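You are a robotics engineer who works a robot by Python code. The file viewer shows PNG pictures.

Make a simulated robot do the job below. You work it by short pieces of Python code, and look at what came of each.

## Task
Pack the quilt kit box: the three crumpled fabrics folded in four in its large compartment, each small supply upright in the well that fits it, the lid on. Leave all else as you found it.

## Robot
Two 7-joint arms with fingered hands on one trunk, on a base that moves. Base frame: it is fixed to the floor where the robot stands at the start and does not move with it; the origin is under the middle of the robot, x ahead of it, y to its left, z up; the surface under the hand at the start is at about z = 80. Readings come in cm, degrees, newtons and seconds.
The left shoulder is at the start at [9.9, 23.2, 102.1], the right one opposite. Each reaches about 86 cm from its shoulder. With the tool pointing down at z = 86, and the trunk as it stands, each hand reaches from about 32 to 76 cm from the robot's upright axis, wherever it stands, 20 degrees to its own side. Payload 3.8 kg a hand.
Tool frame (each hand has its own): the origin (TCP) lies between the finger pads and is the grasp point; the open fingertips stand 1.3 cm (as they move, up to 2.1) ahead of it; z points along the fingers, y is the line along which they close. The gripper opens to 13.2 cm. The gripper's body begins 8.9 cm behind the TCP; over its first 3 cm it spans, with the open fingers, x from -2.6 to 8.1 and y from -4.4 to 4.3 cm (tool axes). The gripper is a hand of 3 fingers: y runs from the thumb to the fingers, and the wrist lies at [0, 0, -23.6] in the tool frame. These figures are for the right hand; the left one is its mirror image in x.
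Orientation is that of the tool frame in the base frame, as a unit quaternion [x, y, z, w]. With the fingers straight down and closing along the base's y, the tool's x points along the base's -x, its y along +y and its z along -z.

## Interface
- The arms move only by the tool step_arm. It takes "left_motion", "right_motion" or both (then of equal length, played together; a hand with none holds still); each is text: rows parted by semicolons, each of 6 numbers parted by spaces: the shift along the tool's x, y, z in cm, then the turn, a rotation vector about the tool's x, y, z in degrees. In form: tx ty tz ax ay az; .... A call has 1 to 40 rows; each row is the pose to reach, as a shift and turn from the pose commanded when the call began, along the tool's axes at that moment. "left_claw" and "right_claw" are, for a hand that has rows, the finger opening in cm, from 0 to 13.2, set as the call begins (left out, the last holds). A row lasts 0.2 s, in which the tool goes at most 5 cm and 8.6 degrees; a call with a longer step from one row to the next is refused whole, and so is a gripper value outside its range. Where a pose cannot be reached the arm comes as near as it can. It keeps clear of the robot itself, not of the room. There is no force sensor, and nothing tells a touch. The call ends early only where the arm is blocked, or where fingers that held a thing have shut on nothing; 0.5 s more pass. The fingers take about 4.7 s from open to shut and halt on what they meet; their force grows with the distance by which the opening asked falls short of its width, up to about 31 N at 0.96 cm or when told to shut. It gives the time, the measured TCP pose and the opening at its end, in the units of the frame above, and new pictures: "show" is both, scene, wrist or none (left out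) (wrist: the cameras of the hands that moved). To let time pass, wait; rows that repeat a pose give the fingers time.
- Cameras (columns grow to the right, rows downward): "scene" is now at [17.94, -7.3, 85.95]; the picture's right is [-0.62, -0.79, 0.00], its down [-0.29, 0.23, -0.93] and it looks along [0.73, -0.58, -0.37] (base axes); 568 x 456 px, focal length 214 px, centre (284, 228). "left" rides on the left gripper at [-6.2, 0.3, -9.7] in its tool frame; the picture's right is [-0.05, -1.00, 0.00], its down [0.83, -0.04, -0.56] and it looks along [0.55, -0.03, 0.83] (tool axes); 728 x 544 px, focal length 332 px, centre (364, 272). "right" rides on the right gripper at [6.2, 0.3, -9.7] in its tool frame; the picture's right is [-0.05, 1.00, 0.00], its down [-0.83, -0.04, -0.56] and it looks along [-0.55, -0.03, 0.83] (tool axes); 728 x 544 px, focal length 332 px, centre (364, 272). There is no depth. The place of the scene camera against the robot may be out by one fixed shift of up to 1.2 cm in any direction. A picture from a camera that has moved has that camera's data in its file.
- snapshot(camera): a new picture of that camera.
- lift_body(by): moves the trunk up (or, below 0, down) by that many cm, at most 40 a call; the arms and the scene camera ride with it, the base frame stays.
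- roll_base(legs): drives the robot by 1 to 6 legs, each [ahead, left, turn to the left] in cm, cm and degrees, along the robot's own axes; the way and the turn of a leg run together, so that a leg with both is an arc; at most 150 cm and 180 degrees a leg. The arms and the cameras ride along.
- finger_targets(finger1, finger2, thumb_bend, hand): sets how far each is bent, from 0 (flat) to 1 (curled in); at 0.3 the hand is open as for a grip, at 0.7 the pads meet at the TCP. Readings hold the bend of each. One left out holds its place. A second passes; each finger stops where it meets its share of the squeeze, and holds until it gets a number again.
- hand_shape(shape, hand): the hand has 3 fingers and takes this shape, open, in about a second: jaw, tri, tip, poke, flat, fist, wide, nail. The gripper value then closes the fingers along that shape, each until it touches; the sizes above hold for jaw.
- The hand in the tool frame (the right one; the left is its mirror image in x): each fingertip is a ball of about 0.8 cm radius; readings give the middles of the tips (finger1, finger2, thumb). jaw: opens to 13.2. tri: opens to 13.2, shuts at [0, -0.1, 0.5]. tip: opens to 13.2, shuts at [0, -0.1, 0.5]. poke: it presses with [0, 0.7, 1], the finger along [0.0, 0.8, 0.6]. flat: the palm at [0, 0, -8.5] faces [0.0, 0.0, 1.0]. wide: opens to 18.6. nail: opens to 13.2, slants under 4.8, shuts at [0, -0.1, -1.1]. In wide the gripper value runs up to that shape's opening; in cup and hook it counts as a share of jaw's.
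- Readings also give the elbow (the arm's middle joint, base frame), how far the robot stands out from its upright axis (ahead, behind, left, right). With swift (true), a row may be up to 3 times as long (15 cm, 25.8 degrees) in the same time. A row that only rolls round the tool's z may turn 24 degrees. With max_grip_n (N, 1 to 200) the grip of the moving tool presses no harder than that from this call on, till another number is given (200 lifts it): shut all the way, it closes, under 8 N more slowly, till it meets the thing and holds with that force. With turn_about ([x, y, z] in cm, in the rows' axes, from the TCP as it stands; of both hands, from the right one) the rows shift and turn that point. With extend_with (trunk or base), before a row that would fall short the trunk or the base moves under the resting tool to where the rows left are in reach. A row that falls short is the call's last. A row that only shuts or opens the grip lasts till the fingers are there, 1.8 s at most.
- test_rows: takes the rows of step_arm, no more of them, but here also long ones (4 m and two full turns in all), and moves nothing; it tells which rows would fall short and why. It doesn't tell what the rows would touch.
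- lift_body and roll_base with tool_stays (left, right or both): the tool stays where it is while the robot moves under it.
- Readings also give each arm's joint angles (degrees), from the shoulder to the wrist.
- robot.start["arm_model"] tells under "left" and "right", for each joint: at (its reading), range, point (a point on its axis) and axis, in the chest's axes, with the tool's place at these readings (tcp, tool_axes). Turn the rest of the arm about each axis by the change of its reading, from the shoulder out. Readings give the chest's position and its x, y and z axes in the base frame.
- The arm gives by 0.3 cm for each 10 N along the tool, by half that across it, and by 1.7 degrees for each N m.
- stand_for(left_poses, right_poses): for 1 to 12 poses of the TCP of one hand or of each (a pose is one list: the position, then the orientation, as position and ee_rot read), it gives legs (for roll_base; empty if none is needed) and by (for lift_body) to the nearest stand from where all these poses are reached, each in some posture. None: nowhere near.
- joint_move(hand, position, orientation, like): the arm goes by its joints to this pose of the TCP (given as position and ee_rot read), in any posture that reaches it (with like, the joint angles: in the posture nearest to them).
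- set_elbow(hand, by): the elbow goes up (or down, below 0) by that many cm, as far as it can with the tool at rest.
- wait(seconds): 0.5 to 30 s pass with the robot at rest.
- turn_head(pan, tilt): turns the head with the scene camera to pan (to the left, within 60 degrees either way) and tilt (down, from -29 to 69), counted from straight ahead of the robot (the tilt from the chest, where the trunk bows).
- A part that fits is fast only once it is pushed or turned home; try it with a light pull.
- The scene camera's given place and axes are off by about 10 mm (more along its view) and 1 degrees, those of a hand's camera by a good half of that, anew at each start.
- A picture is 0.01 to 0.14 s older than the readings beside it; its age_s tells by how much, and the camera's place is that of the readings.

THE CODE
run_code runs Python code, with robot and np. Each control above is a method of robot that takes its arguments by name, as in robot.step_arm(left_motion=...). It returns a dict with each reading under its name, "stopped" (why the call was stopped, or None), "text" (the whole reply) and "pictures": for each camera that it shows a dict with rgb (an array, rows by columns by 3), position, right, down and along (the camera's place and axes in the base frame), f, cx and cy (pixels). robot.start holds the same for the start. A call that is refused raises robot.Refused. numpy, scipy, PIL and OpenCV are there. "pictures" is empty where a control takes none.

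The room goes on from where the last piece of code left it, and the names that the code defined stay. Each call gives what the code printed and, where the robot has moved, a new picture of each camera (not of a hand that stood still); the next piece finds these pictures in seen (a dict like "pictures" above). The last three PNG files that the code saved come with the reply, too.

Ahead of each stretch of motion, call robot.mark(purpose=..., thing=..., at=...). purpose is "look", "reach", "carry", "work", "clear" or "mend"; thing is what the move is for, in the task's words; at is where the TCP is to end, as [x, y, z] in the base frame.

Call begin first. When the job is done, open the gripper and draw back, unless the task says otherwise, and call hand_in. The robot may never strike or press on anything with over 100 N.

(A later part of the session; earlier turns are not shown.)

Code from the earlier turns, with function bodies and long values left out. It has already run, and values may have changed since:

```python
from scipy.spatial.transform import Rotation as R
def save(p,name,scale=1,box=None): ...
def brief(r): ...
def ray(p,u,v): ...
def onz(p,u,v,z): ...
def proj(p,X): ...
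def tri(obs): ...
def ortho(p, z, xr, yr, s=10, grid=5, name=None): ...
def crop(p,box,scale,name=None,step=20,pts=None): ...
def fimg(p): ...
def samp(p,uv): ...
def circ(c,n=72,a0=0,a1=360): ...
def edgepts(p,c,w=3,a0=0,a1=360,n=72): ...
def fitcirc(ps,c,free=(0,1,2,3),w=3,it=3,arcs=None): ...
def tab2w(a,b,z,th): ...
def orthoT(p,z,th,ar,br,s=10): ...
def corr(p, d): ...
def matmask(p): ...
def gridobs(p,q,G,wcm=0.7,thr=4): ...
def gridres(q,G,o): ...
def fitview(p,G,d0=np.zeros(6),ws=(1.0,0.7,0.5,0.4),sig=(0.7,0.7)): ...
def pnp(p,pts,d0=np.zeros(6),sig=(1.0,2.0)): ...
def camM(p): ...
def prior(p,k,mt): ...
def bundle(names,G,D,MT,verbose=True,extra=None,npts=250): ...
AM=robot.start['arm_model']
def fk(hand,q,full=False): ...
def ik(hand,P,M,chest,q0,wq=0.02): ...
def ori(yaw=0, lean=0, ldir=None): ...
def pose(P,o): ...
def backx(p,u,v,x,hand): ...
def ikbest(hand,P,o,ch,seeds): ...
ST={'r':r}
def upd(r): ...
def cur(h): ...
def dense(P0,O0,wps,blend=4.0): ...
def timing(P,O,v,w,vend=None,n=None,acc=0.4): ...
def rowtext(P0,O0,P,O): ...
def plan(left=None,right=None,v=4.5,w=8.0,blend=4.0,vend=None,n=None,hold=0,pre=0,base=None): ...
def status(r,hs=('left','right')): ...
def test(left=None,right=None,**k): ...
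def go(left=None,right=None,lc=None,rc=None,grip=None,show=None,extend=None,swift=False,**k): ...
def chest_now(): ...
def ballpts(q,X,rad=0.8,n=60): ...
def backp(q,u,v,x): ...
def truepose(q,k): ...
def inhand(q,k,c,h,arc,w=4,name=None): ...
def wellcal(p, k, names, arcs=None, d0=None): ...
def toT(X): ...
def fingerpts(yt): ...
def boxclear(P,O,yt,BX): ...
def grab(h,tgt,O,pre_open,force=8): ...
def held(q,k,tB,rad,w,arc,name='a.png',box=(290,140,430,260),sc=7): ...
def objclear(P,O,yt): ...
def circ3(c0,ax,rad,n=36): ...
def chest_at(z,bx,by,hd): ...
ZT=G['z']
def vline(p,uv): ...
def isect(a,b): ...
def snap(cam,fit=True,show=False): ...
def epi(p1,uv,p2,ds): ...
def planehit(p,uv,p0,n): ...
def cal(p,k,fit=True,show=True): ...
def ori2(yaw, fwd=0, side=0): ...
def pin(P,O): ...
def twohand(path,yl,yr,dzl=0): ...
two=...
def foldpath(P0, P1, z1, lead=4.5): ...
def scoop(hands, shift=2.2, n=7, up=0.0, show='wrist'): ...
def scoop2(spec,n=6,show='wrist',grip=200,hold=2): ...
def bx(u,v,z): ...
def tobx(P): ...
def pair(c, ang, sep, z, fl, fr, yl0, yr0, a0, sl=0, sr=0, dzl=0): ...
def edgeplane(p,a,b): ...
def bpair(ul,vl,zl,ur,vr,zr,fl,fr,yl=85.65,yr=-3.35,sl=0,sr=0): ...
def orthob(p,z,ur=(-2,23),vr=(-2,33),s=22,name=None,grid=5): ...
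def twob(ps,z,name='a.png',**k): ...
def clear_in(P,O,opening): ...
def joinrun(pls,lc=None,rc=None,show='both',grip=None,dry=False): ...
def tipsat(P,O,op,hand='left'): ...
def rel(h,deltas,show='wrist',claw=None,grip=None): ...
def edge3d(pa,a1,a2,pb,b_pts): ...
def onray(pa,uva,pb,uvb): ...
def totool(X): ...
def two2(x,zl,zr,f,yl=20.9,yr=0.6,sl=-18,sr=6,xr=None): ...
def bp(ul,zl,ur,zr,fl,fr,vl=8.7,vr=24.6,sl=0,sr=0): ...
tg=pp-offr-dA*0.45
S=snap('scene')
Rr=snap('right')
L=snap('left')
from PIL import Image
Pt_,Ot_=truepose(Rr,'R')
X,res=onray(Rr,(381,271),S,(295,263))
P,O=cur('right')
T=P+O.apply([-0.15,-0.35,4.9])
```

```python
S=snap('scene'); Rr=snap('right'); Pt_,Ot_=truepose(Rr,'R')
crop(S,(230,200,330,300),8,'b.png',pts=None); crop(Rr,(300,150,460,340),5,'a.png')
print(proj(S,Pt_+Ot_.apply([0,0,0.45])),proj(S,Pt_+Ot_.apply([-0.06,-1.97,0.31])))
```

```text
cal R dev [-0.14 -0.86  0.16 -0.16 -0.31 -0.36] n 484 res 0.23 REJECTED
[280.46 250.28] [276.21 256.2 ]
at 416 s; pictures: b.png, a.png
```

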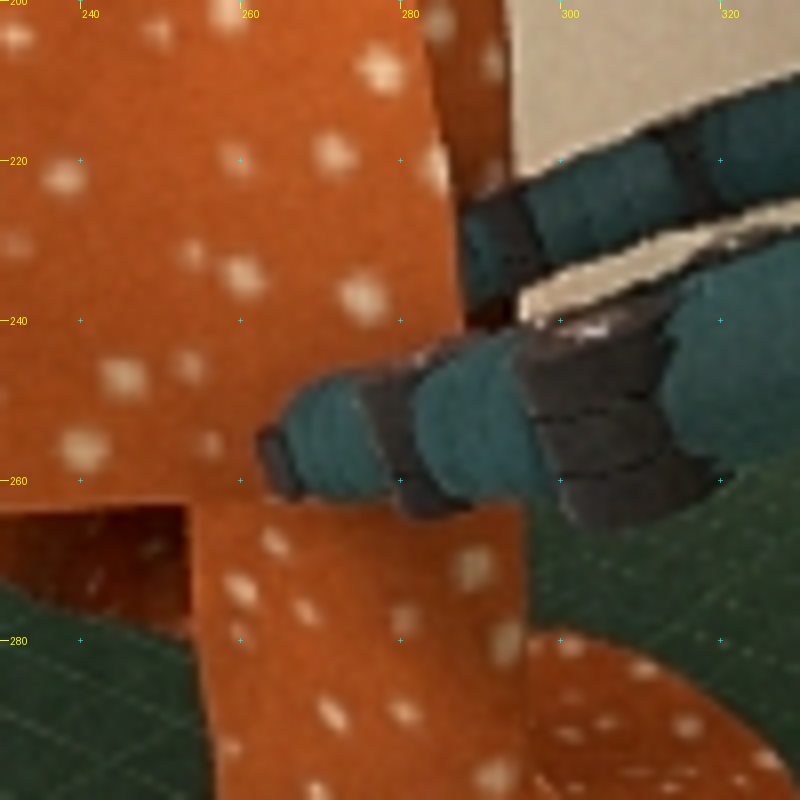

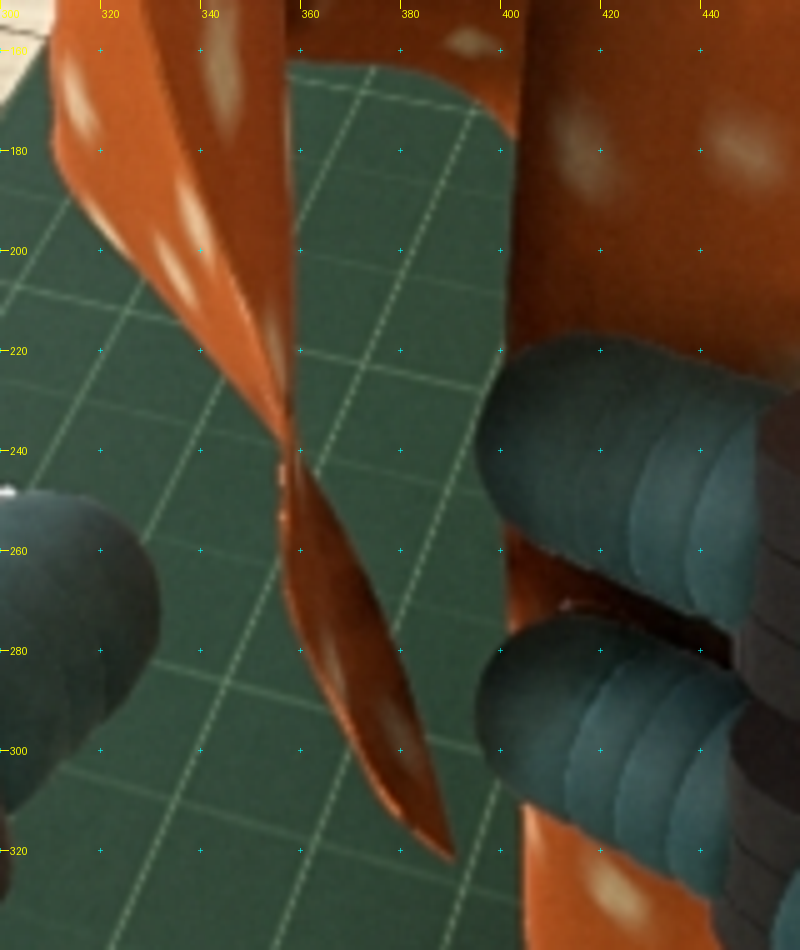

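```python
print(S['position'],np.linalg.norm(S['position']-Pt_))
for t in ([0,0,0.45],[0,0,-1],[0,0,-2],[-2,0,0.45],[-2,0.6,-1],[-2.5,0.6,0]): print(t,proj(S,Pt_+Ot_.apply(t))-[7,0],proj(Rr,Pt_+Ot_.apply(t)))
X,res=onray(Rr,(391,322),S,(290+7,262.5)); print(totool(X),res)
```

```text
[ 22.89  -1.93 103.66] 25.17082647895463
[0, 0, 0.45] [273.46 250.28] [364.76 268.35]
[0, 0, -1] [284.45 246.85] [364.24 293.31]
[0, 0, -2] [292.31 244.39] [363.8  314.17]
[-2, 0, 0.45] [279.66 265.63] [367.01 311.95]
[-2, 0.6, -1] [291.87 260.66] [384.   338.69]
[-2.5, 0.6, 0] [285.87 266.53] [383.18 329.3 ]
[-1.9   0.88 -0.26] [array([0.4, 6.5]), array([-1.7, -0.9])]
at 416 s; pictures: none, as the robot has not moved
```

```python
r=upd(robot.step_arm(right_motion='0 0 0 0 0 0',right_claw=0,show='both')); status(r); print(r['right_fingertips'])
```

```text
t 417.6 stopped: None base [2.35, -10.42, 0.3] chest [4.05, -10.58, 114.42]
  left [40.56, 17.48, 115.52] [-0.383, 0.922, -0.019, 0.056] open 0.0 q [134.1, 93.0, -81.0, 117.3, -61.5, 100.7, 10.3] elb [20.0, 39.71, 130.09]
  right [40.74, 13.62, 95.34] [0.458, 0.697, 0.304, -0.46] open 0.0 q [88.2, 23.1, -68.8, 82.8, 127.5, -42.5, 27.3] elb [39.61, -34.6, 105.59]
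[[1.1, 0.17, 0.53], [-1.22, 0.41, 0.47], [-0.05, -0.41, 0.41]]
at 418 s; pictures: scene, right
```

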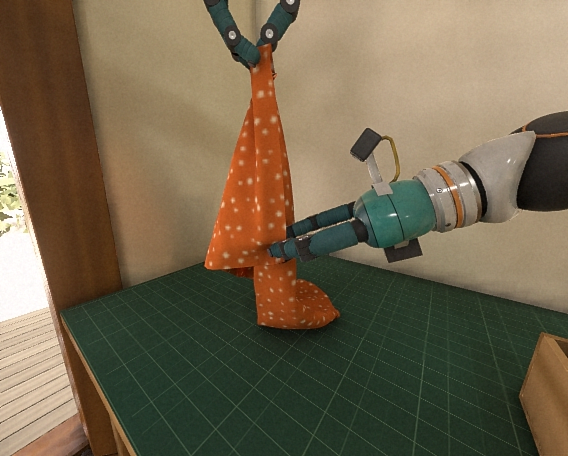

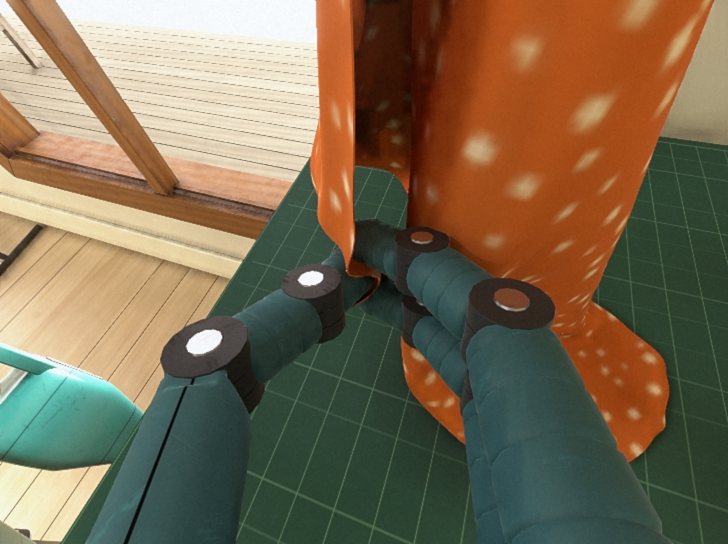

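```python
from scipy.spatial.transform import Slerp
PL0,OL0=cur('left'); PR0,OR0=cur('right')
pl0=PL0+OL0.apply([0,0,.45]); pr0=PR0+OR0.apply([0,0,.45]); d0=pr0-pl0; print(pl0,pr0,np.linalg.norm(d0))
YO=160
pl1=np.array([55,20.9,124.]); pr1=np.array([55,0.8,124.]); d1=pr1-pl1
ORf=ori2(-86,28,6); sl_=Slerp([0,1],R.concatenate([OR0,ORf]))
wl=[];wr=[]
a0=d0/np.linalg.norm(d0); a1=d1/np.linalg.norm(d1); om=np.arccos(a0@a1)
for s_ in np.linspace(0,1,7)[1:]:
    c=pl0+(pl1-pl0)*s_
    e=(np.sin((1-s_)*om)*a0+np.sin(s_*om)*a1)/np.sin(om); rad=20.1-1.5*np.sin(np.pi*s_)
    a=ori2(45+(YO-45)*s_,7+21*s_,-14*s_); b=sl_(s_)
    wl.append((pin(c,a),a)); wr.append((pin(c+e*rad,b),b)); print(c.round(1),(c+e*rad).round(1))
test(left=wl,right=wr,v=2.6,w=7)
```

```text
[ 40.61  17.48 115.07] [40.58 14.   95.16] 20.211829998914844
[ 43.   18.1 116.6] [43.  10.4 98.8]
[ 45.4  18.6 118. ] [ 45.4   7.4 103. ]
[ 47.8  19.2 119.5] [ 47.8   5.  107.6]
[ 50.2  19.8 121. ] [ 50.2   3.  112.6]
[ 52.6  20.3 122.5] [ 52.6   1.5 118. ]
[ 55.   20.9 124. ] [ 55.    0.8 124. ]
19 rows: every row is in reach
left fingertips at the last pose, as now bent (base frame): [[53.9, 20.9, 123.4], [55.8, 20.2, 124.8], [55.1, 21.2, 124.1]]
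right fingertips at the last pose, as now bent (base frame): [[55.0, 2.1, 124.2], [55.4, -0.3, 124.1], [54.5, 0.9, 123.9]]
at 418 s; pictures: scene
```

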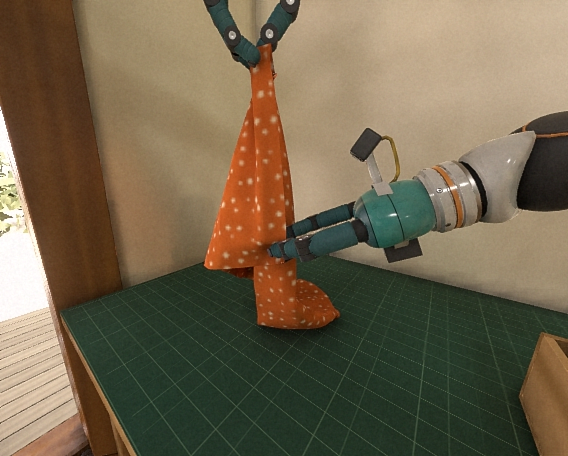

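```python
print(AM['left']['range'])
def two3(x,zl,zr,f,yl=20.9,yr=0.6,sl=-14,sr=6,xr=None,yaw=160):
    a=ori2(yaw,f,sl); b=ori2(-86,f,sr)
    return (pin([x,yl,zl],a),a),(pin([x if xr is None else xr,yr,zr],b),b)
offs=[(0,.7),(-2.8,-.3),(-5.8,-1.4),(-10.8,-4.6),(-15.5,-9.4),(-19.3,-15.2),(-22,-20.4)]; fw=[28,28,26,21,13,6,0]
seq=list(wl)+[two3(56.5+o[0],121.5+o[1],121.5+o[1],f)[0] for o,f in zip(offs,fw)]
fp=foldpath((34.5,20.9,101),(48,22.5),82.5)
seq+=[(pin(p_,ori2(160,f,-10)),ori2(160,f,-10)) for p_,f in zip(fp,[-4,-9,-14,-18,-20])]
q=np.array(ST['r']['left_joints']) if 'left_joints' in ST['r'] else None
print([k for k in ST['r'] if 'left' in k])
```

```text
[[-66.0, 170.0], [-23.0, 147.0], [-147.0, 147.0], [2.0, 144.0], [-164.0, 164.0], [-115.0, 115.0], [-172.0, 172.0]]
['left_position', 'left_ee_rot', 'left_opening', 'left_shape', 'left_bend', 'left_fingertips', 'left_joint angles', 'left_elbow', 'trunk travel left (down, up)']
at 418 s; pictures: none, as the robot has not moved
```

```python
q=np.array(ST['r']['left_joint angles'])
for P_,O_ in seq:
    q,e,pts=ik('left',P_,O_.as_matrix(),chest_now(),q); print(np.round(P_,1),q.round(0),round(e,2),'elb',pts[3].round(0))
```

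```text
[ 42.9  18.1 117. ] [135.  94. -82. 113. -63.  98.  25.] 0.0 elb [ 20.  40. 130.]
[ 45.3  18.7 118.5] [136.  94. -82. 109. -65.  96.  41.] 0.0 elb [ 20.  40. 130.]
[ 47.7  19.2 120. ] [136.  93. -83. 105. -66.  93.  56.] 0.0 elb [ 20.  40. 130.]
[ 50.   19.8 121.4] [137.  93. -84. 101. -66.  90.  72.] 0.0 elb [ 20.  40. 130.]
[ 52.4  20.4 122.9] [137.  92. -85.  97. -67.  87.  88.] 0.0 elb [ 20.  39. 131.]
[ 54.8  21.  124.4] [137.  91. -85.  92. -67.  84. 103.] 0.0 elb [ 20.  39. 131.]
[ 56.3  21.  122.6] [135.  91. -86.  92. -67.  81. 103.] 0.0 elb [ 21.  39. 130.]
[ 53.5  21.  121.6] [135.  95. -86.  99. -67.  80. 105.] 0.0 elb [ 19.  40. 130.]
[ 50.5  21.  120.5] [136.  99. -86. 105. -66.  82. 107.] 0.0 elb [ 17.  41. 129.]
[ 45.5  21.  117.3] [135. 105. -86. 113. -63.  84. 110.] 0.0 elb [ 14.  42. 128.]
[ 40.9  21.  112.5] [133. 110. -89. 121. -60.  85. 111.] 0.0 elb [ 12.  43. 126.]
[ 37.2  21.  106.7] [129. 113. -93. 128. -60.  82. 110.] 0.0 elb [ 11.  44. 125.]
[ 34.5  21.  101.5] [124. 114. -98. 132. -62.  79. 109.] 0.0 elb [ 10.  44. 125.]
[ 37.8  21.4 100.1] [ 122.  105. -100.  124.  -63.   80.  110.] 0.0 elb [ 15.  43. 126.]
[41.5 21.8 95.5] [ 116.   95. -103.  113.  -63.   77.  105.] 0.0 elb [ 20.  41. 125.]
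[44.9 22.2 90.1] [ 109.   85. -105.  100.  -61.   75.   98.] 0.0 elb [ 26.  39. 123.]
[47.3 22.5 85.5] [ 103.   76. -105.   88.  -58.   75.   92.] 0.0 elb [ 30.  37. 121.]
[48.2 22.6 82.9] [ 100.   71. -105.   82.  -57.   75.   89.] 0.0 elb [ 31.  36. 119.]
at 418 s; pictures: none, as the robot has not moved
```

```python
robot.mark(purpose='work',thing='orange fabric: spread it by two corners',at=[55,10.8,124])
r=go(left=wl,right=wr,v=2.6,w=7,show='none')
r=upd(robot.turn_head(pan=26,tilt=25)); S=snap('scene'); L=snap('left'); Rr=snap('right')
save(S,'s.png',2)
```

```text
t 422.4 stopped: None base [2.35, -10.43, 0.3] chest [4.05, -10.6, 114.47]
  left [54.86, 20.79, 124.41] [0.948, -0.167, 0.26, 0.08] open 0.0 q [137.7, 91.5, -86.5, 92.1, -66.3, 83.2, 103.4] elb [20.39, 39.09, 130.89]
  right [54.72, 0.99, 124.44] [0.66, 0.709, 0.204, 0.143] open 0.0 q [151.9, 27.3, -92.9, 64.5, 112.6, -81.2, 64.7] elb [30.9, -27.78, 139.29]
    left rows 19 err [ 0.07 -0.21  0.03] deg 0.39
    right rows 19 err [-0.07  0.24  0.05] deg 0.24
at 424 s; pictures: scene, right, left, s.png
```

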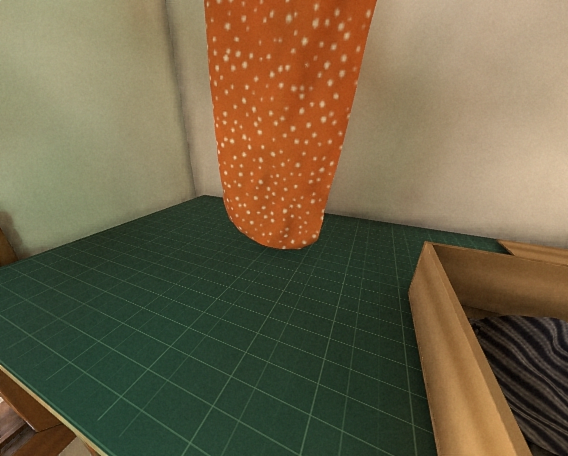

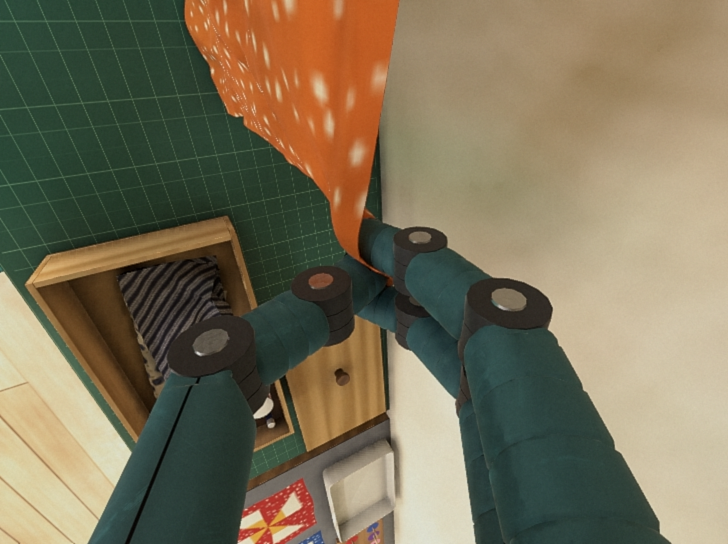

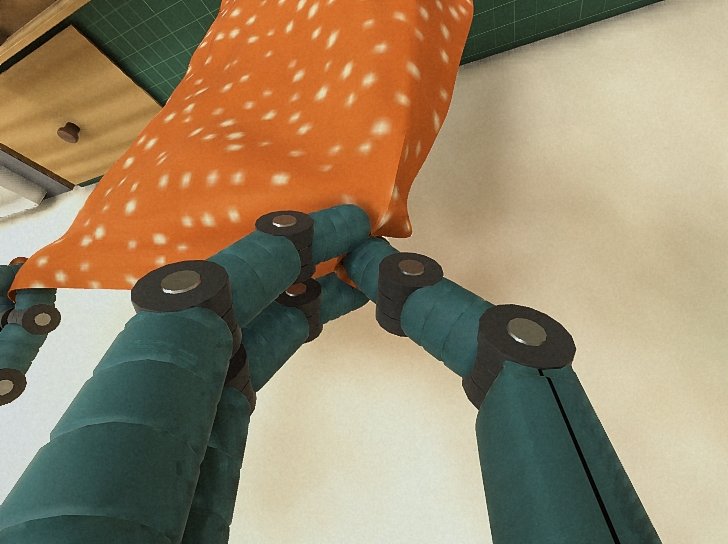

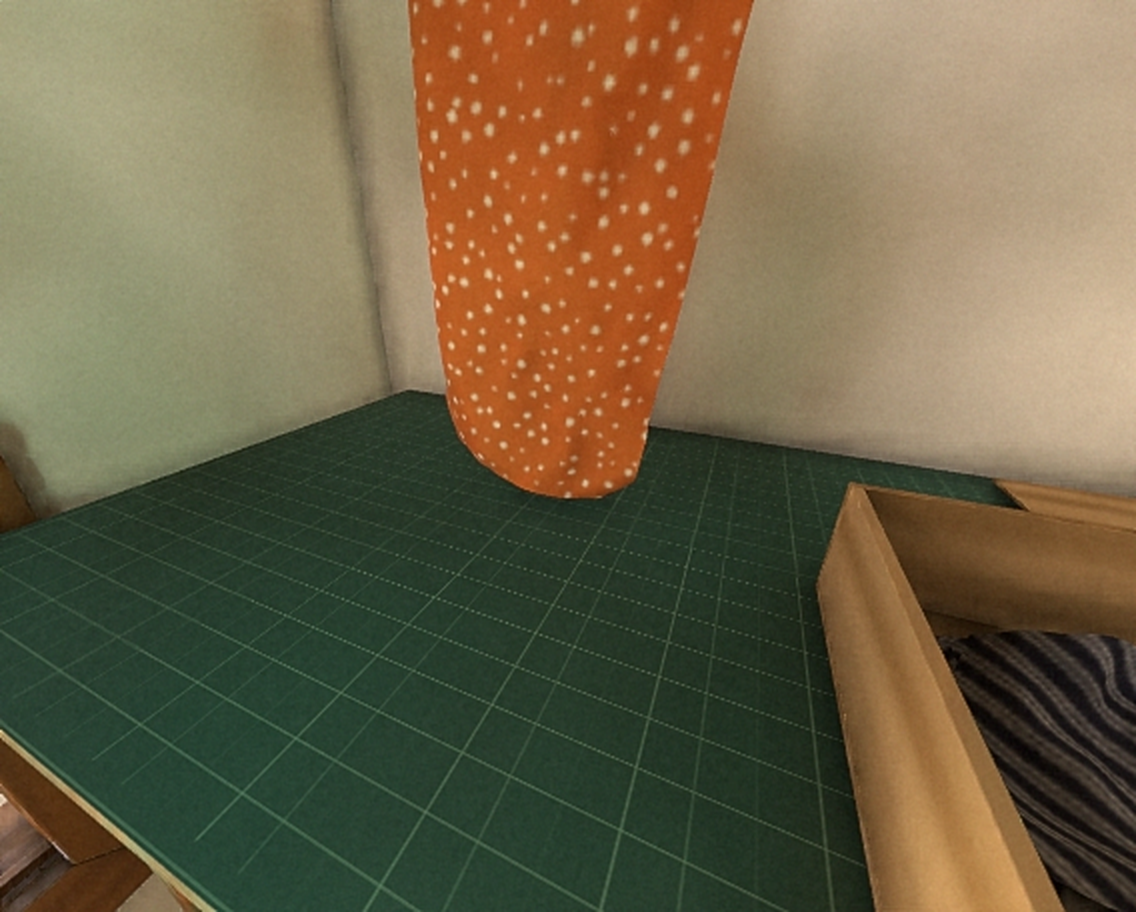

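```python
crop(S,(200,150,350,270),7,'a.png'); crop(Rr,(170,0,400,260),4,'b.png')
for uv in [(285,249),(262,245),(240,233),(226,212),(316,241),(323,215)]:
    print(uv,[planehit(S,uv,np.array([x,0,0.]),np.array([1.,0,0])).round(1).tolist() for x in (51,53,55,58)])
for uv in [(187,20),(228,113),(243,118),(210,75)]:
    print(uv,[onz(Rr,*uv,z).round(1).tolist() for z in (81,83,85)])
```

```text
(285, 249) [[51.0, 8.2, 84.1], [53.0, 9.2, 82.8], [55.0, 10.2, 81.5], [58.0, 11.6, 79.6]]
(262, 245) [[51.0, 12.5, 83.7], [53.0, 13.8, 82.4], [55.0, 15.1, 81.1], [58.0, 17.1, 79.1]]
(240, 233) [[51.0, 17.0, 84.9], [53.0, 18.6, 83.7], [55.0, 20.2, 82.4], [58.0, 22.7, 80.6]]
(226, 212) [[51.0, 19.6, 88.3], [53.0, 21.4, 87.3], [55.0, 23.3, 86.3], [58.0, 26.0, 84.9]]
(316, 241) [[51.0, 3.3, 86.8], [53.0, 3.9, 85.7], [55.0, 4.5, 84.6], [58.0, 5.4, 83.0]]
(323, 215) [[51.0, 2.7, 90.9], [53.0, 3.2, 90.1], [55.0, 3.8, 89.4], [58.0, 4.6, 88.2]]
(187, 20) [[53.9, 14.1, 81.0], [53.8, 13.8, 83.0], [53.6, 13.5, 85.0]]
(228, 113) [[56.6, 4.2, 81.0], [56.4, 4.3, 83.0], [56.1, 4.4, 85.0]]
(243, 118) [[58.5, 3.5, 81.0], [58.2, 3.6, 83.0], [57.8, 3.8, 85.0]]
(210, 75) [[55.3, 8.6, 81.0], [55.1, 8.5, 83.0], [54.9, 8.4, 85.0]]
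at 424 s; pictures: a.png, b.png
```

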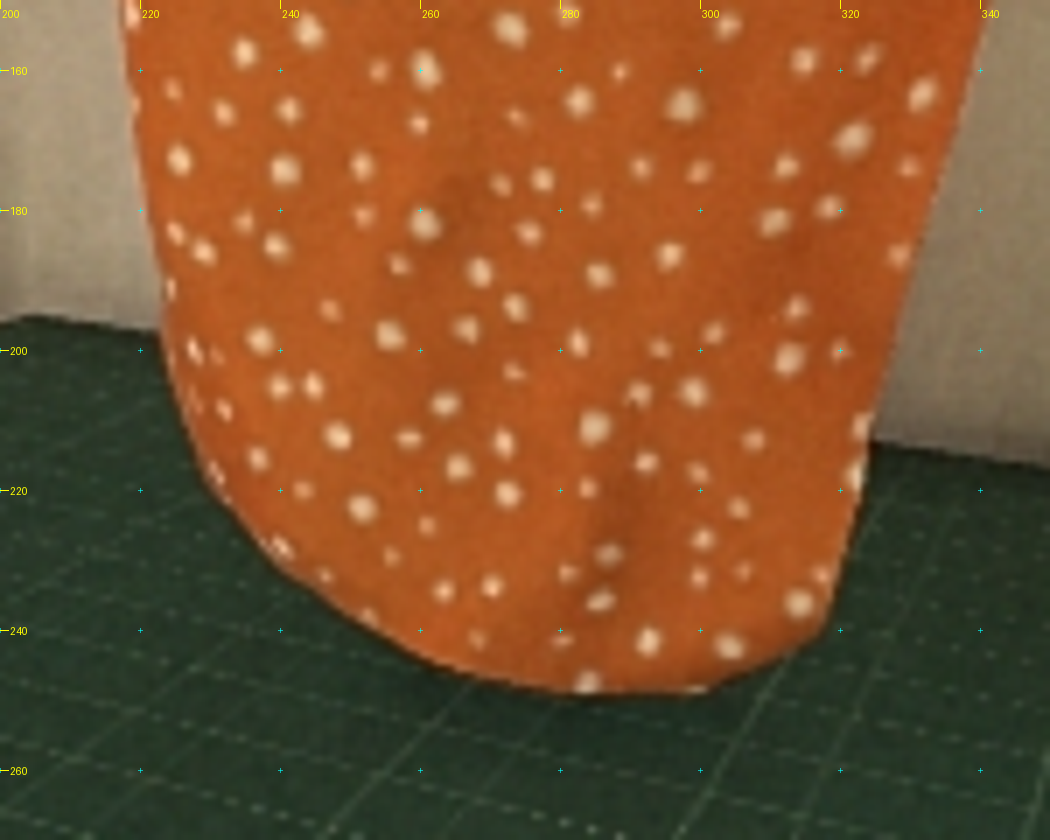

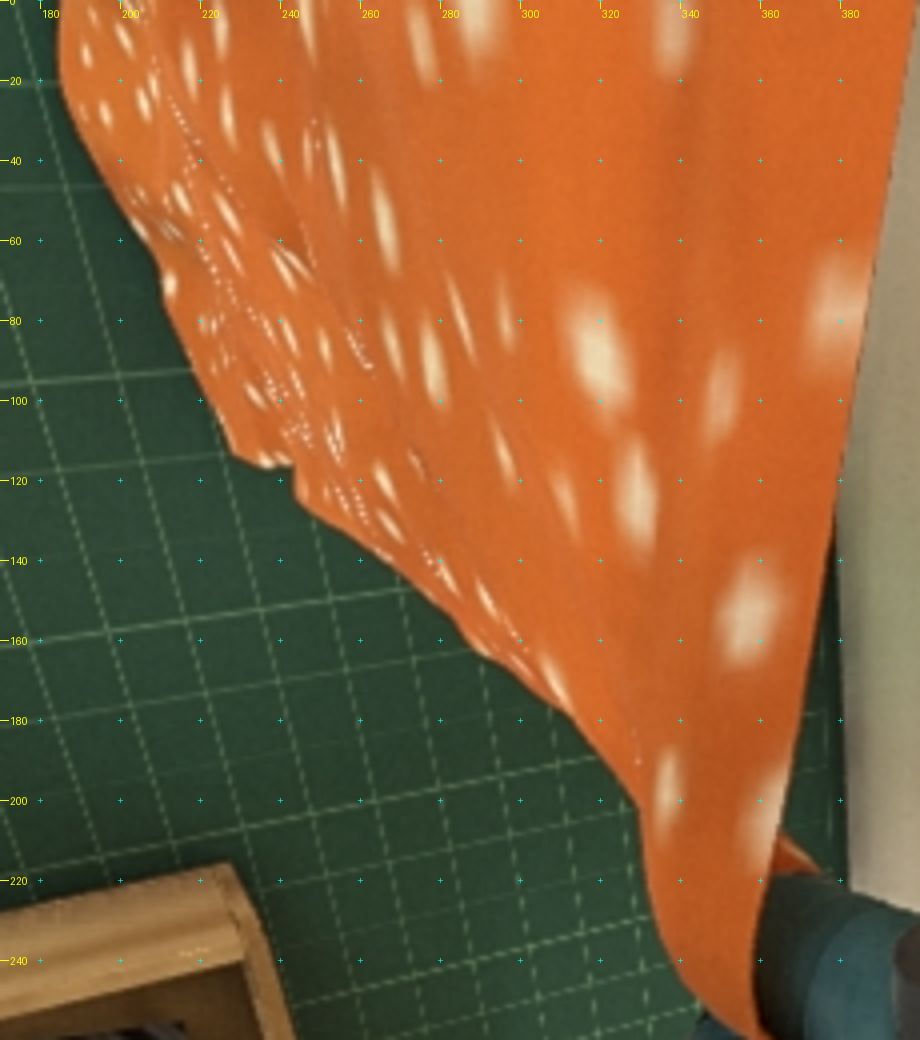

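```python
offs=[(53.7,122.5,28),(50.7,121.3,26),(45.7,118.1,21),(41,113.2,13),(37.2,107.3,6),(34.5,101.9,0)]
W2=[two3(x,z,z,f,yl=20.6,yr=0.9) for x,z,f in offs]
test(left=[w[0] for w in W2],right=[w[1] for w in W2],v=1.6)
robot.mark(purpose='work',thing='orange fabric: lay the lower half on the mat',at=[34.5,10.8,102])
r=go(left=[w[0] for w in W2],right=[w[1] for w in W2],v=1.6,show='none')
S=snap('scene'); L=snap('left'); Rr=snap('right')
```

```text
21 rows: every row is in reach
left fingertips at the last pose, as now bent (base frame): [[33.2, 20.7, 101.8], [35.5, 20.1, 102.1], [34.6, 21.1, 102.0]]
right fingertips at the last pose, as now bent (base frame): [[34.5, 1.9, 101.9], [34.6, -0.5, 102.0], [34.4, 0.7, 102.2]]
t 428.4 stopped: None base [2.35, -10.42, 0.3] chest [4.02, -10.58, 114.48]
  left [34.57, 20.68, 102.35] [0.977, -0.171, 0.023, 0.122] open 0.0 q [120.6, 114.0, -92.8, 131.6, -60.5, 79.2, 109.9] elb [10.11, 43.89, 125.01]
  right [34.52, 0.83, 102.5] [0.68, 0.731, 0.039, -0.035] open 0.0 q [140.6, 29.8, -92.3, 105.1, 120.9, -64.5, 92.7] elb [35.2, -30.32, 134.51]
    left rows 21 err [ 0.07 -0.03  0.01] deg 0.35
    right rows 21 err [ 0.02 -0.02  0.15] deg 0.18
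at 429 s; pictures: scene, right, left
```

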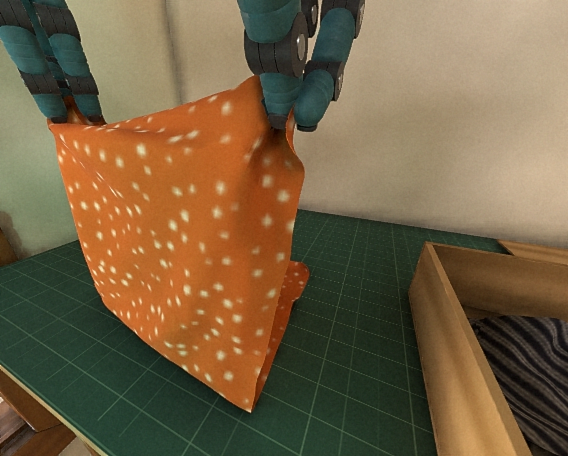

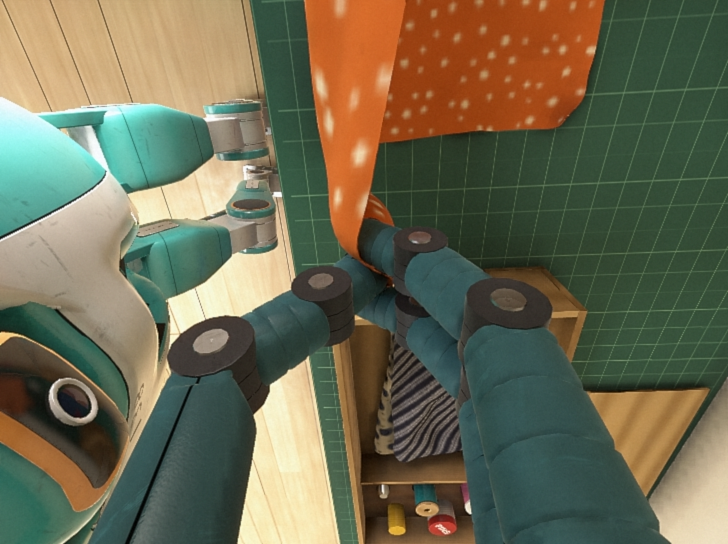

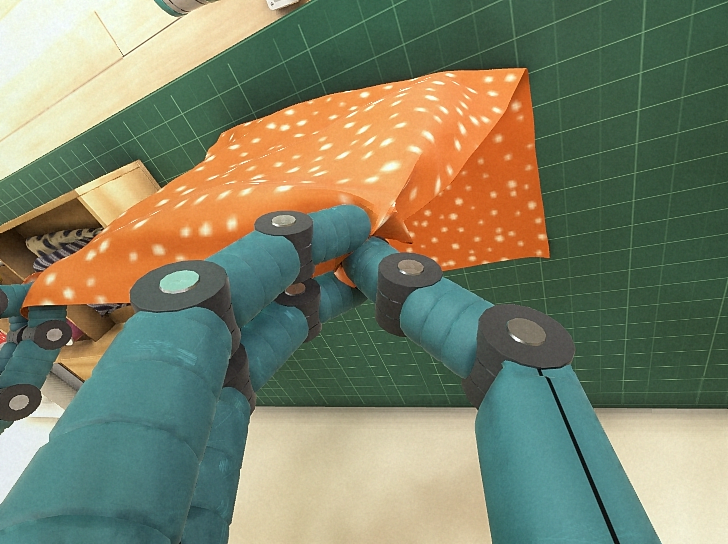

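```python
two(L,Rr,(26,60),(-6,30),s=20,z=ZT+0.2)
crop(Rr,(500,20,620,160),7,'b.png'); crop(S,(270,240,330,320),10,'c.png')
```

```text
at 429 s; pictures: a.png, b.png, c.png
```

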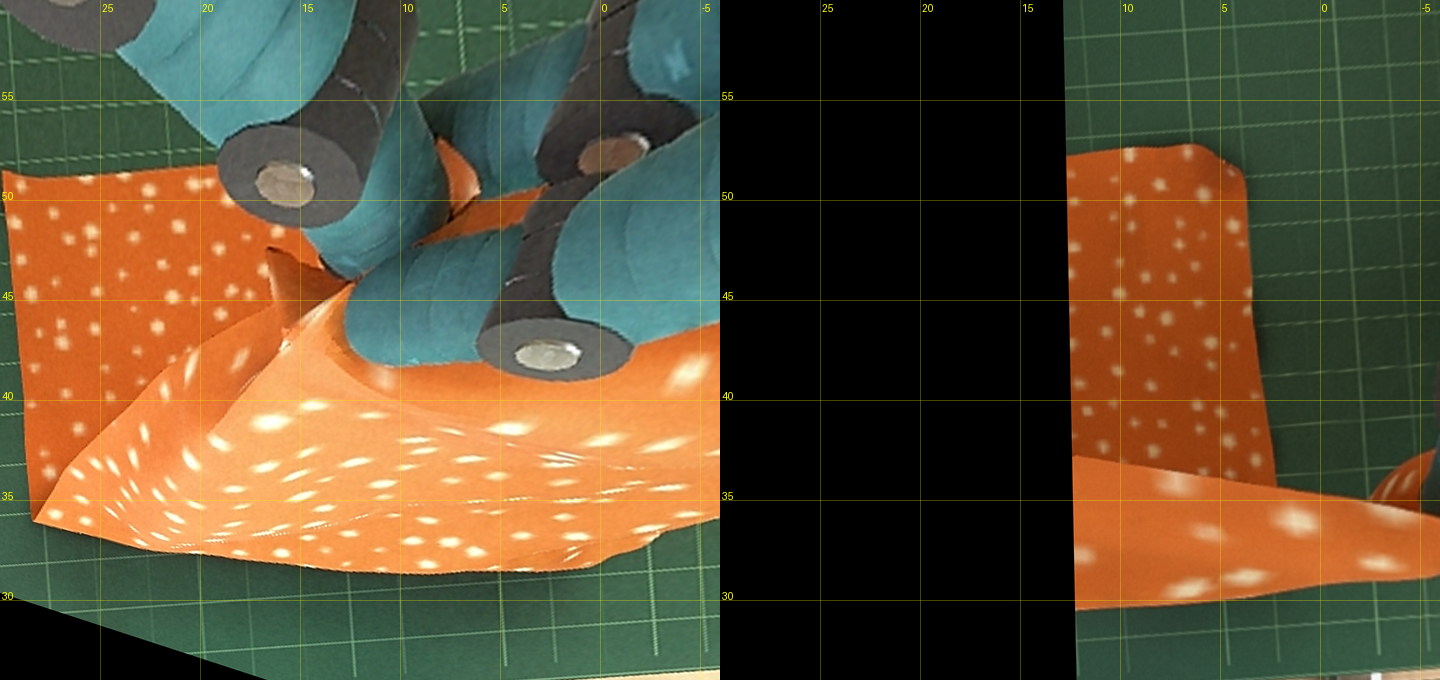

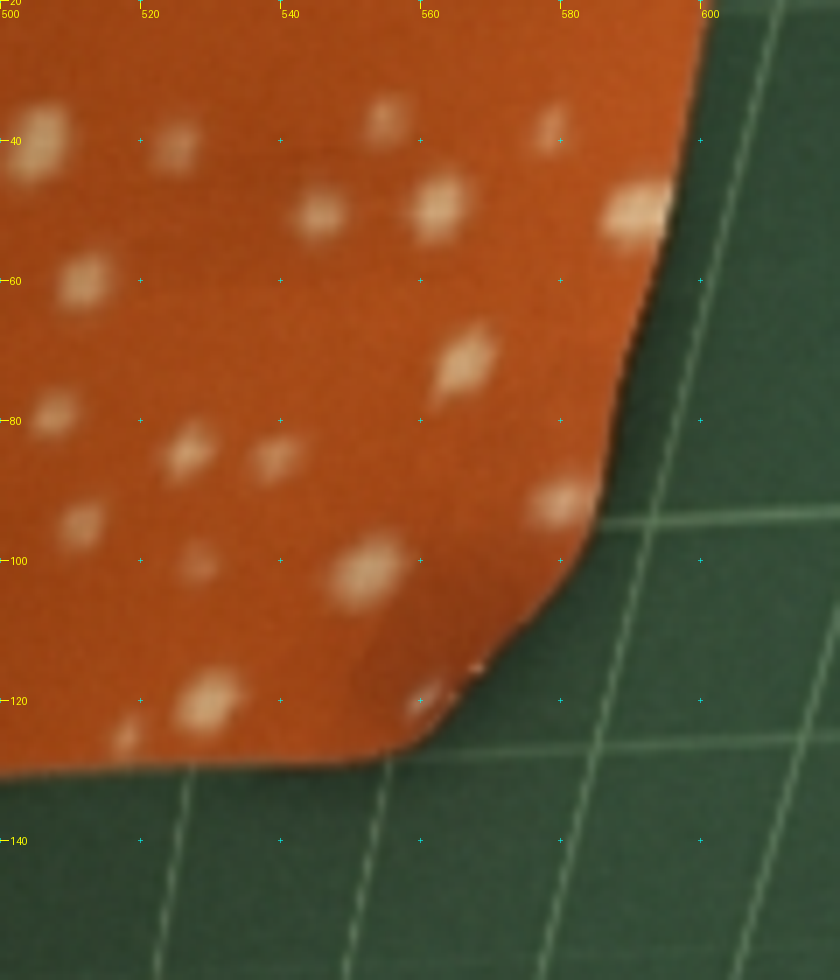

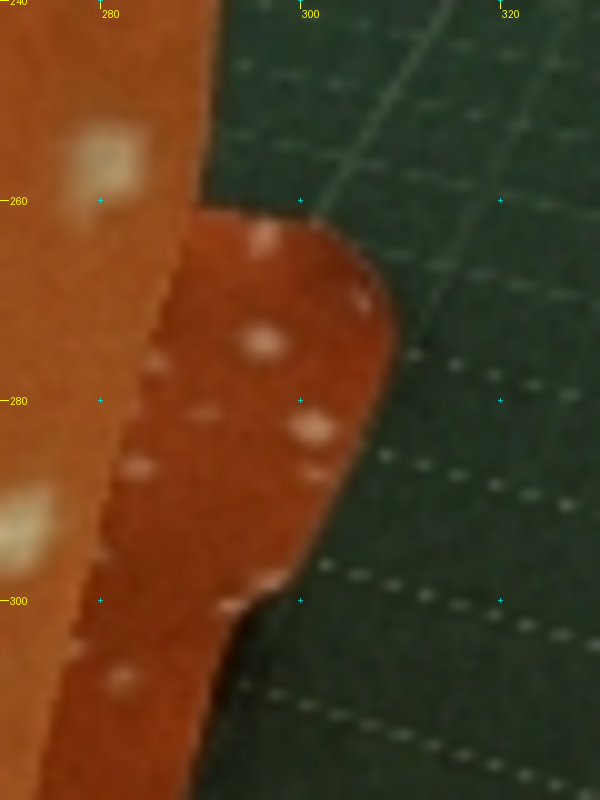

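```python
fl=foldpath((34.5,20.6,101.9),(48.1,26.4),82.5); fr=foldpath((34.5,0.9,101.9),(49.6,6.9),82.5)
wl=[];wr=[]
for i,(a_,b_) in enumerate(zip(fl,fr)):
    s_=(i+1)/5
    a=ori2(160+12*s_,[-4,-9,-14,-18,-20][i],-14+6*s_); b=ori2(-86,[-3,-6,-10,-13,-14][i],6-2*s_)
    wl.append((pin(a_,a),a)); wr.append((pin(b_,b),b))
test(left=wl,right=wr,v=1.8,vend=0.8)
robot.mark(purpose='work',thing='orange fabric: first fold',at=[48.9,16.6,82.5])
r=go(left=wl,right=wr,v=1.8,vend=0.8,show='none')
S=snap('scene'); L=snap('left'); Rr=snap('right')
two(L,Rr,(26,60),(-2,34),s=20,z=ZT+0.4)
```

```text
16 rows: every row is in reach
left fingertips at the last pose, as now bent (base frame): [[46.8, 26.4, 82.9], [49.1, 26.2, 82.1], [48.1, 27.0, 82.6]]
right fingertips at the last pose, as now bent (base frame): [[49.5, 7.9, 82.2], [49.6, 5.5, 82.3], [49.4, 6.7, 82.5]]
t 432.7 stopped: None base [2.34, -10.43, 0.3] chest [4.06, -10.59, 114.39]
  left [48.25, 26.59, 82.92] [0.98, -0.067, -0.168, 0.082] open 0.0 q [98.4, 73.3, -104.5, 78.5, -59.0, 77.9, 97.7] elb [30.51, 36.6, 118.39]
  right [49.5, 6.75, 82.82] [0.676, 0.725, -0.059, -0.115] open 0.0 q [109.8, -5.6, -95.8, 26.8, 121.3, -81.7, 46.9] elb [35.71, -16.61, 111.88]
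    left rows 16 err [-0.    0.13  0.  ] deg 0.19
    right rows 16 err [-0.21 -0.12 -0.12] deg 0.3
at 433 s; pictures: scene, right, left, a.png
```

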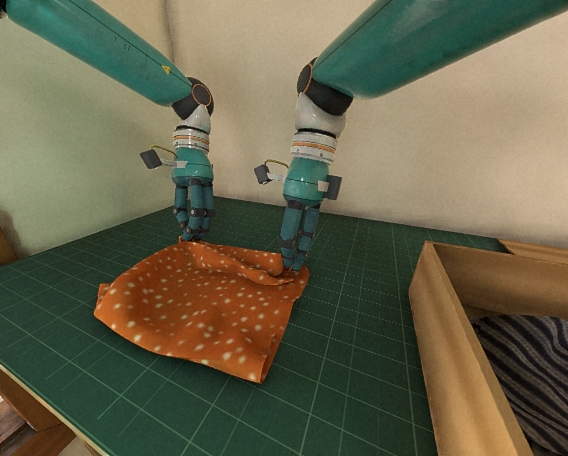

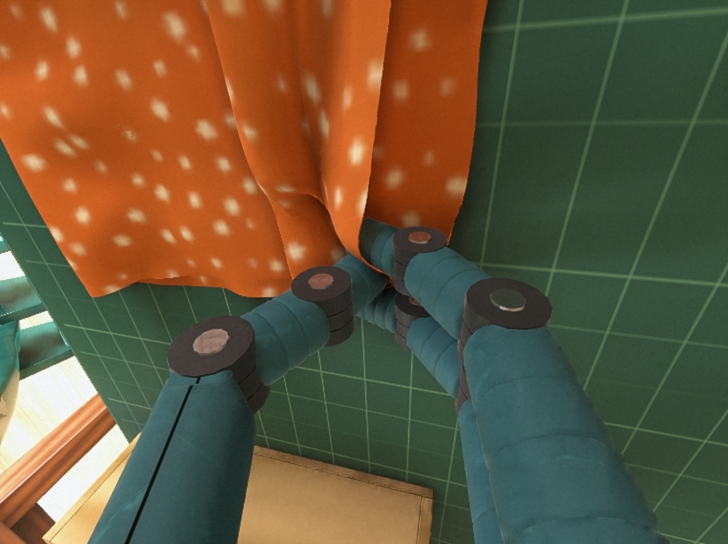

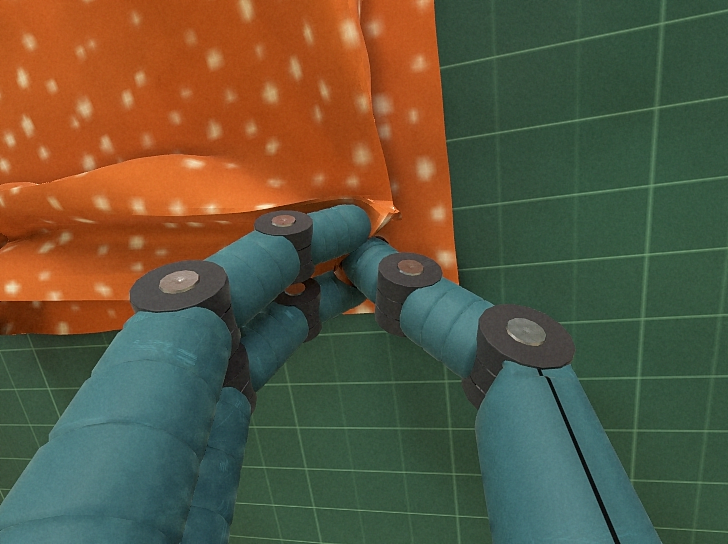

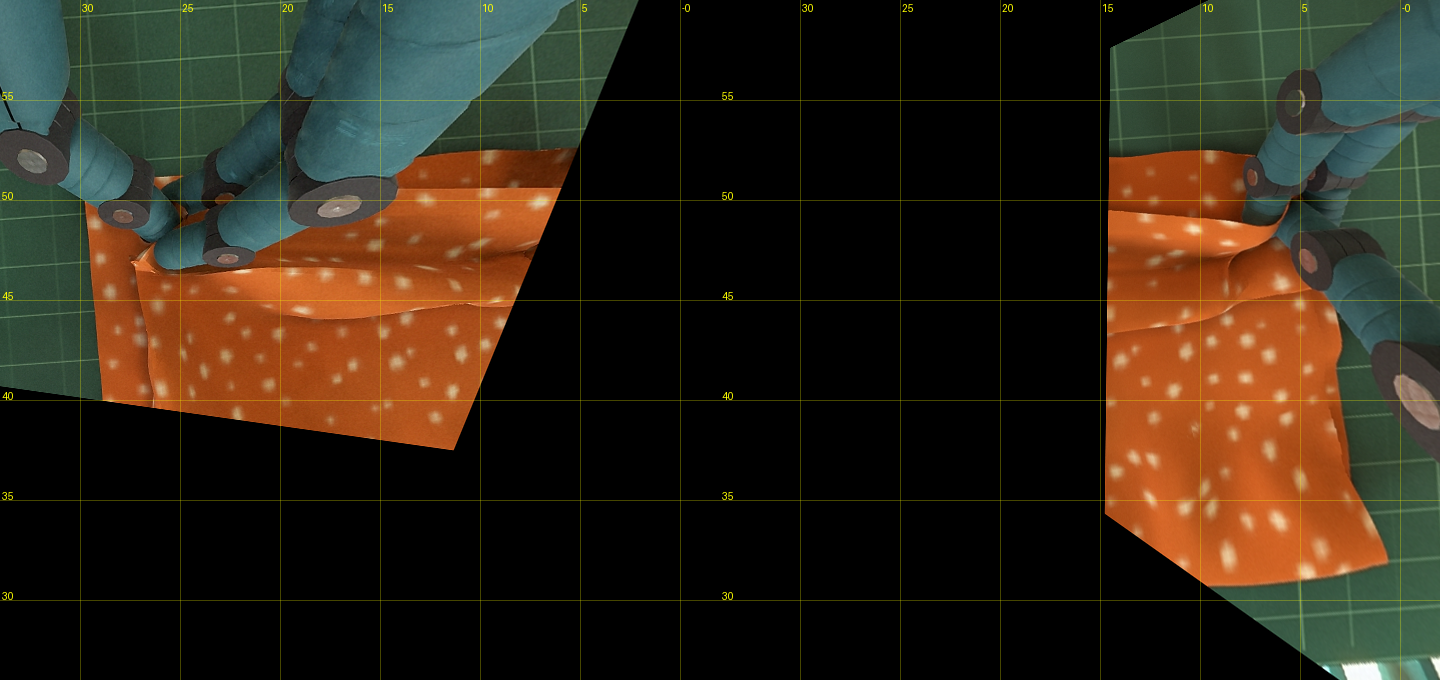

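```python
crop(S,(80,210,330,400),5,'a.png')
ortho(S,ZT+0.8,(26,58),(-2,34),s=24,name='b.png')
```

```text
at 433 s; pictures: a.png, b.png
```

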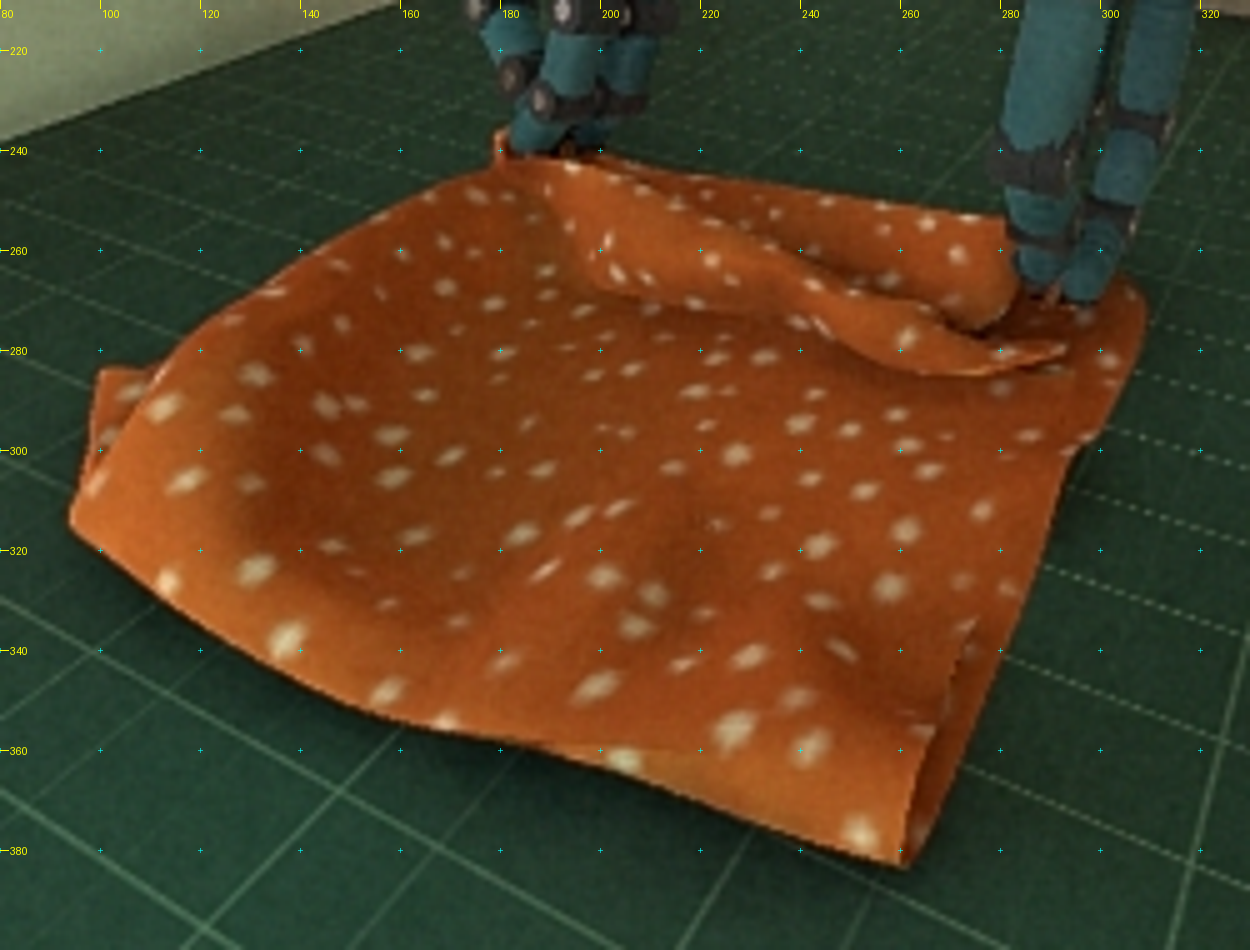

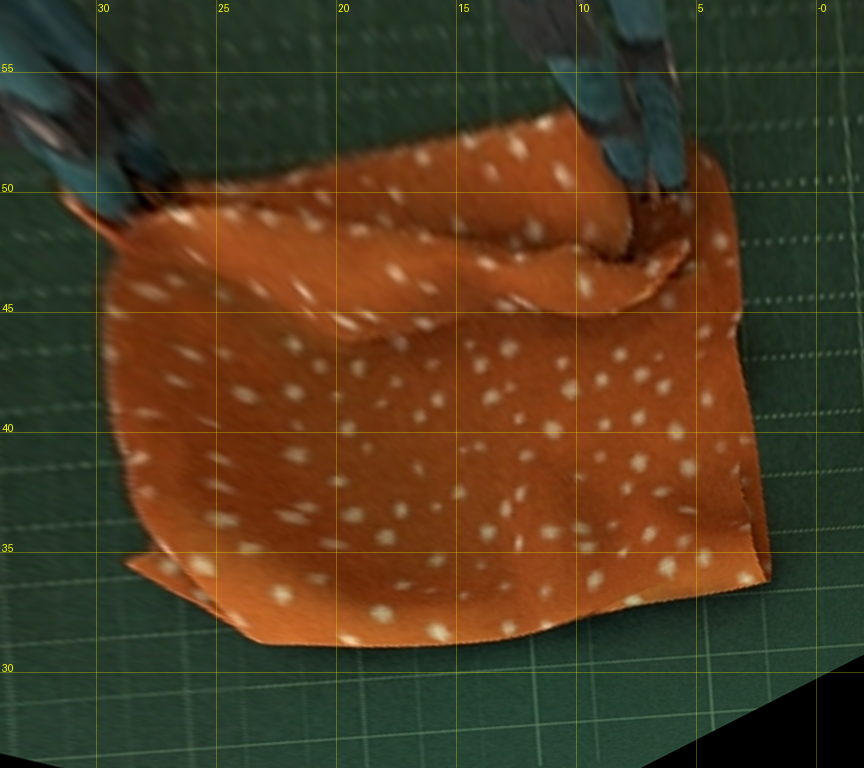

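```python
pts=[((46.0,26.0,90.0),(47.3,6.4,90.0),-18,-13),((40.0,25.3,97.7),(41.3,5.7,97.7),-15,-11),((34.3,24.7,101.2),(35.6,5.1,101.2),-13,-8),((30.9,24.3,99.7),(32.3,4.7,99.7),-12,-6)]
wl=[];wr=[]
for a_,b_,f1,f2 in pts:
    a=ori2(170,f1,-5); b=ori2(-86,f2,5); wl.append((pin(a_,a),a)); wr.append((pin(b_,b),b))
q=np.array(ST['r']['left_joint angles'])
for P_,O_ in wl:
    q,e,p_=ik('left',P_,O_.as_matrix(),chest_now(),q); print(q.round(0),round(e,2),'elb',p_[3].round(0))
test(left=wl,right=wr,v=2.2,vend=1.0,blend=2.5)
```

```text
[ 107.   82. -103.   91.  -62.   83.  104.] 0.0 elb [ 27.  38. 123.]
[116.  96. -99. 109. -62.  90. 113.] 0.0 elb [ 20.  41. 125.]
[120. 106. -96. 122. -61.  93. 118.] 0.0 elb [ 15.  43. 126.]
[120. 112. -96. 130. -62.  91. 121.] 0.0 elb [ 12.  44. 125.]
14 rows: every row is in reach
left fingertips at the last pose, as now bent (base frame): [[29.6, 24.2, 99.9], [31.9, 23.8, 99.5], [30.9, 24.7, 99.8]]
right fingertips at the last pose, as now bent (base frame): [[32.4, 5.9, 99.6], [32.5, 3.5, 99.7], [32.3, 4.6, 99.9]]
at 433 s; pictures: scene
```

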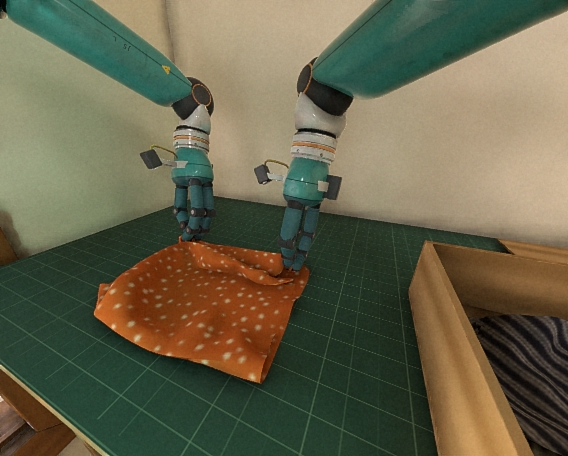

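```python
robot.mark(purpose='mend',thing='orange fabric: move the crease to the middle',at=[31.6,14.5,99.7])
r=go(left=wl,right=wr,v=2.2,vend=1.0,blend=2.5,show='none')
S=snap('scene'); L=snap('left'); Rr=snap('right')
two(L,Rr,(24,58),(-2,34),s=20,z=ZT+0.3)
ortho(S,ZT+0.5,(24,58),(-2,34),s=20,name='b.png')
```

```text
t 435.9 stopped: None base [2.35, -10.42, 0.3] chest [3.99, -10.6, 114.48]
  left [31.06, 24.35, 100.15] [0.99, -0.089, -0.1, 0.051] open 0.0 q [117.7, 111.2, -94.5, 130.2, -62.4, 90.6, 120.4] elb [11.69, 43.8, 125.09]
  right [32.55, 4.75, 100.08] [0.683, 0.728, -0.004, -0.067] open 0.0 q [136.9, 21.3, -90.8, 96.7, 124.0, -66.1, 91.8] elb [36.11, -26.1, 131.51]
    left rows 14 err [0.07 0.01 0.01] deg 0.32
    right rows 14 err [ 0.2   0.09 -0.07] deg 0.37
at 436 s; pictures: scene, right, left, a.png, b.png
```

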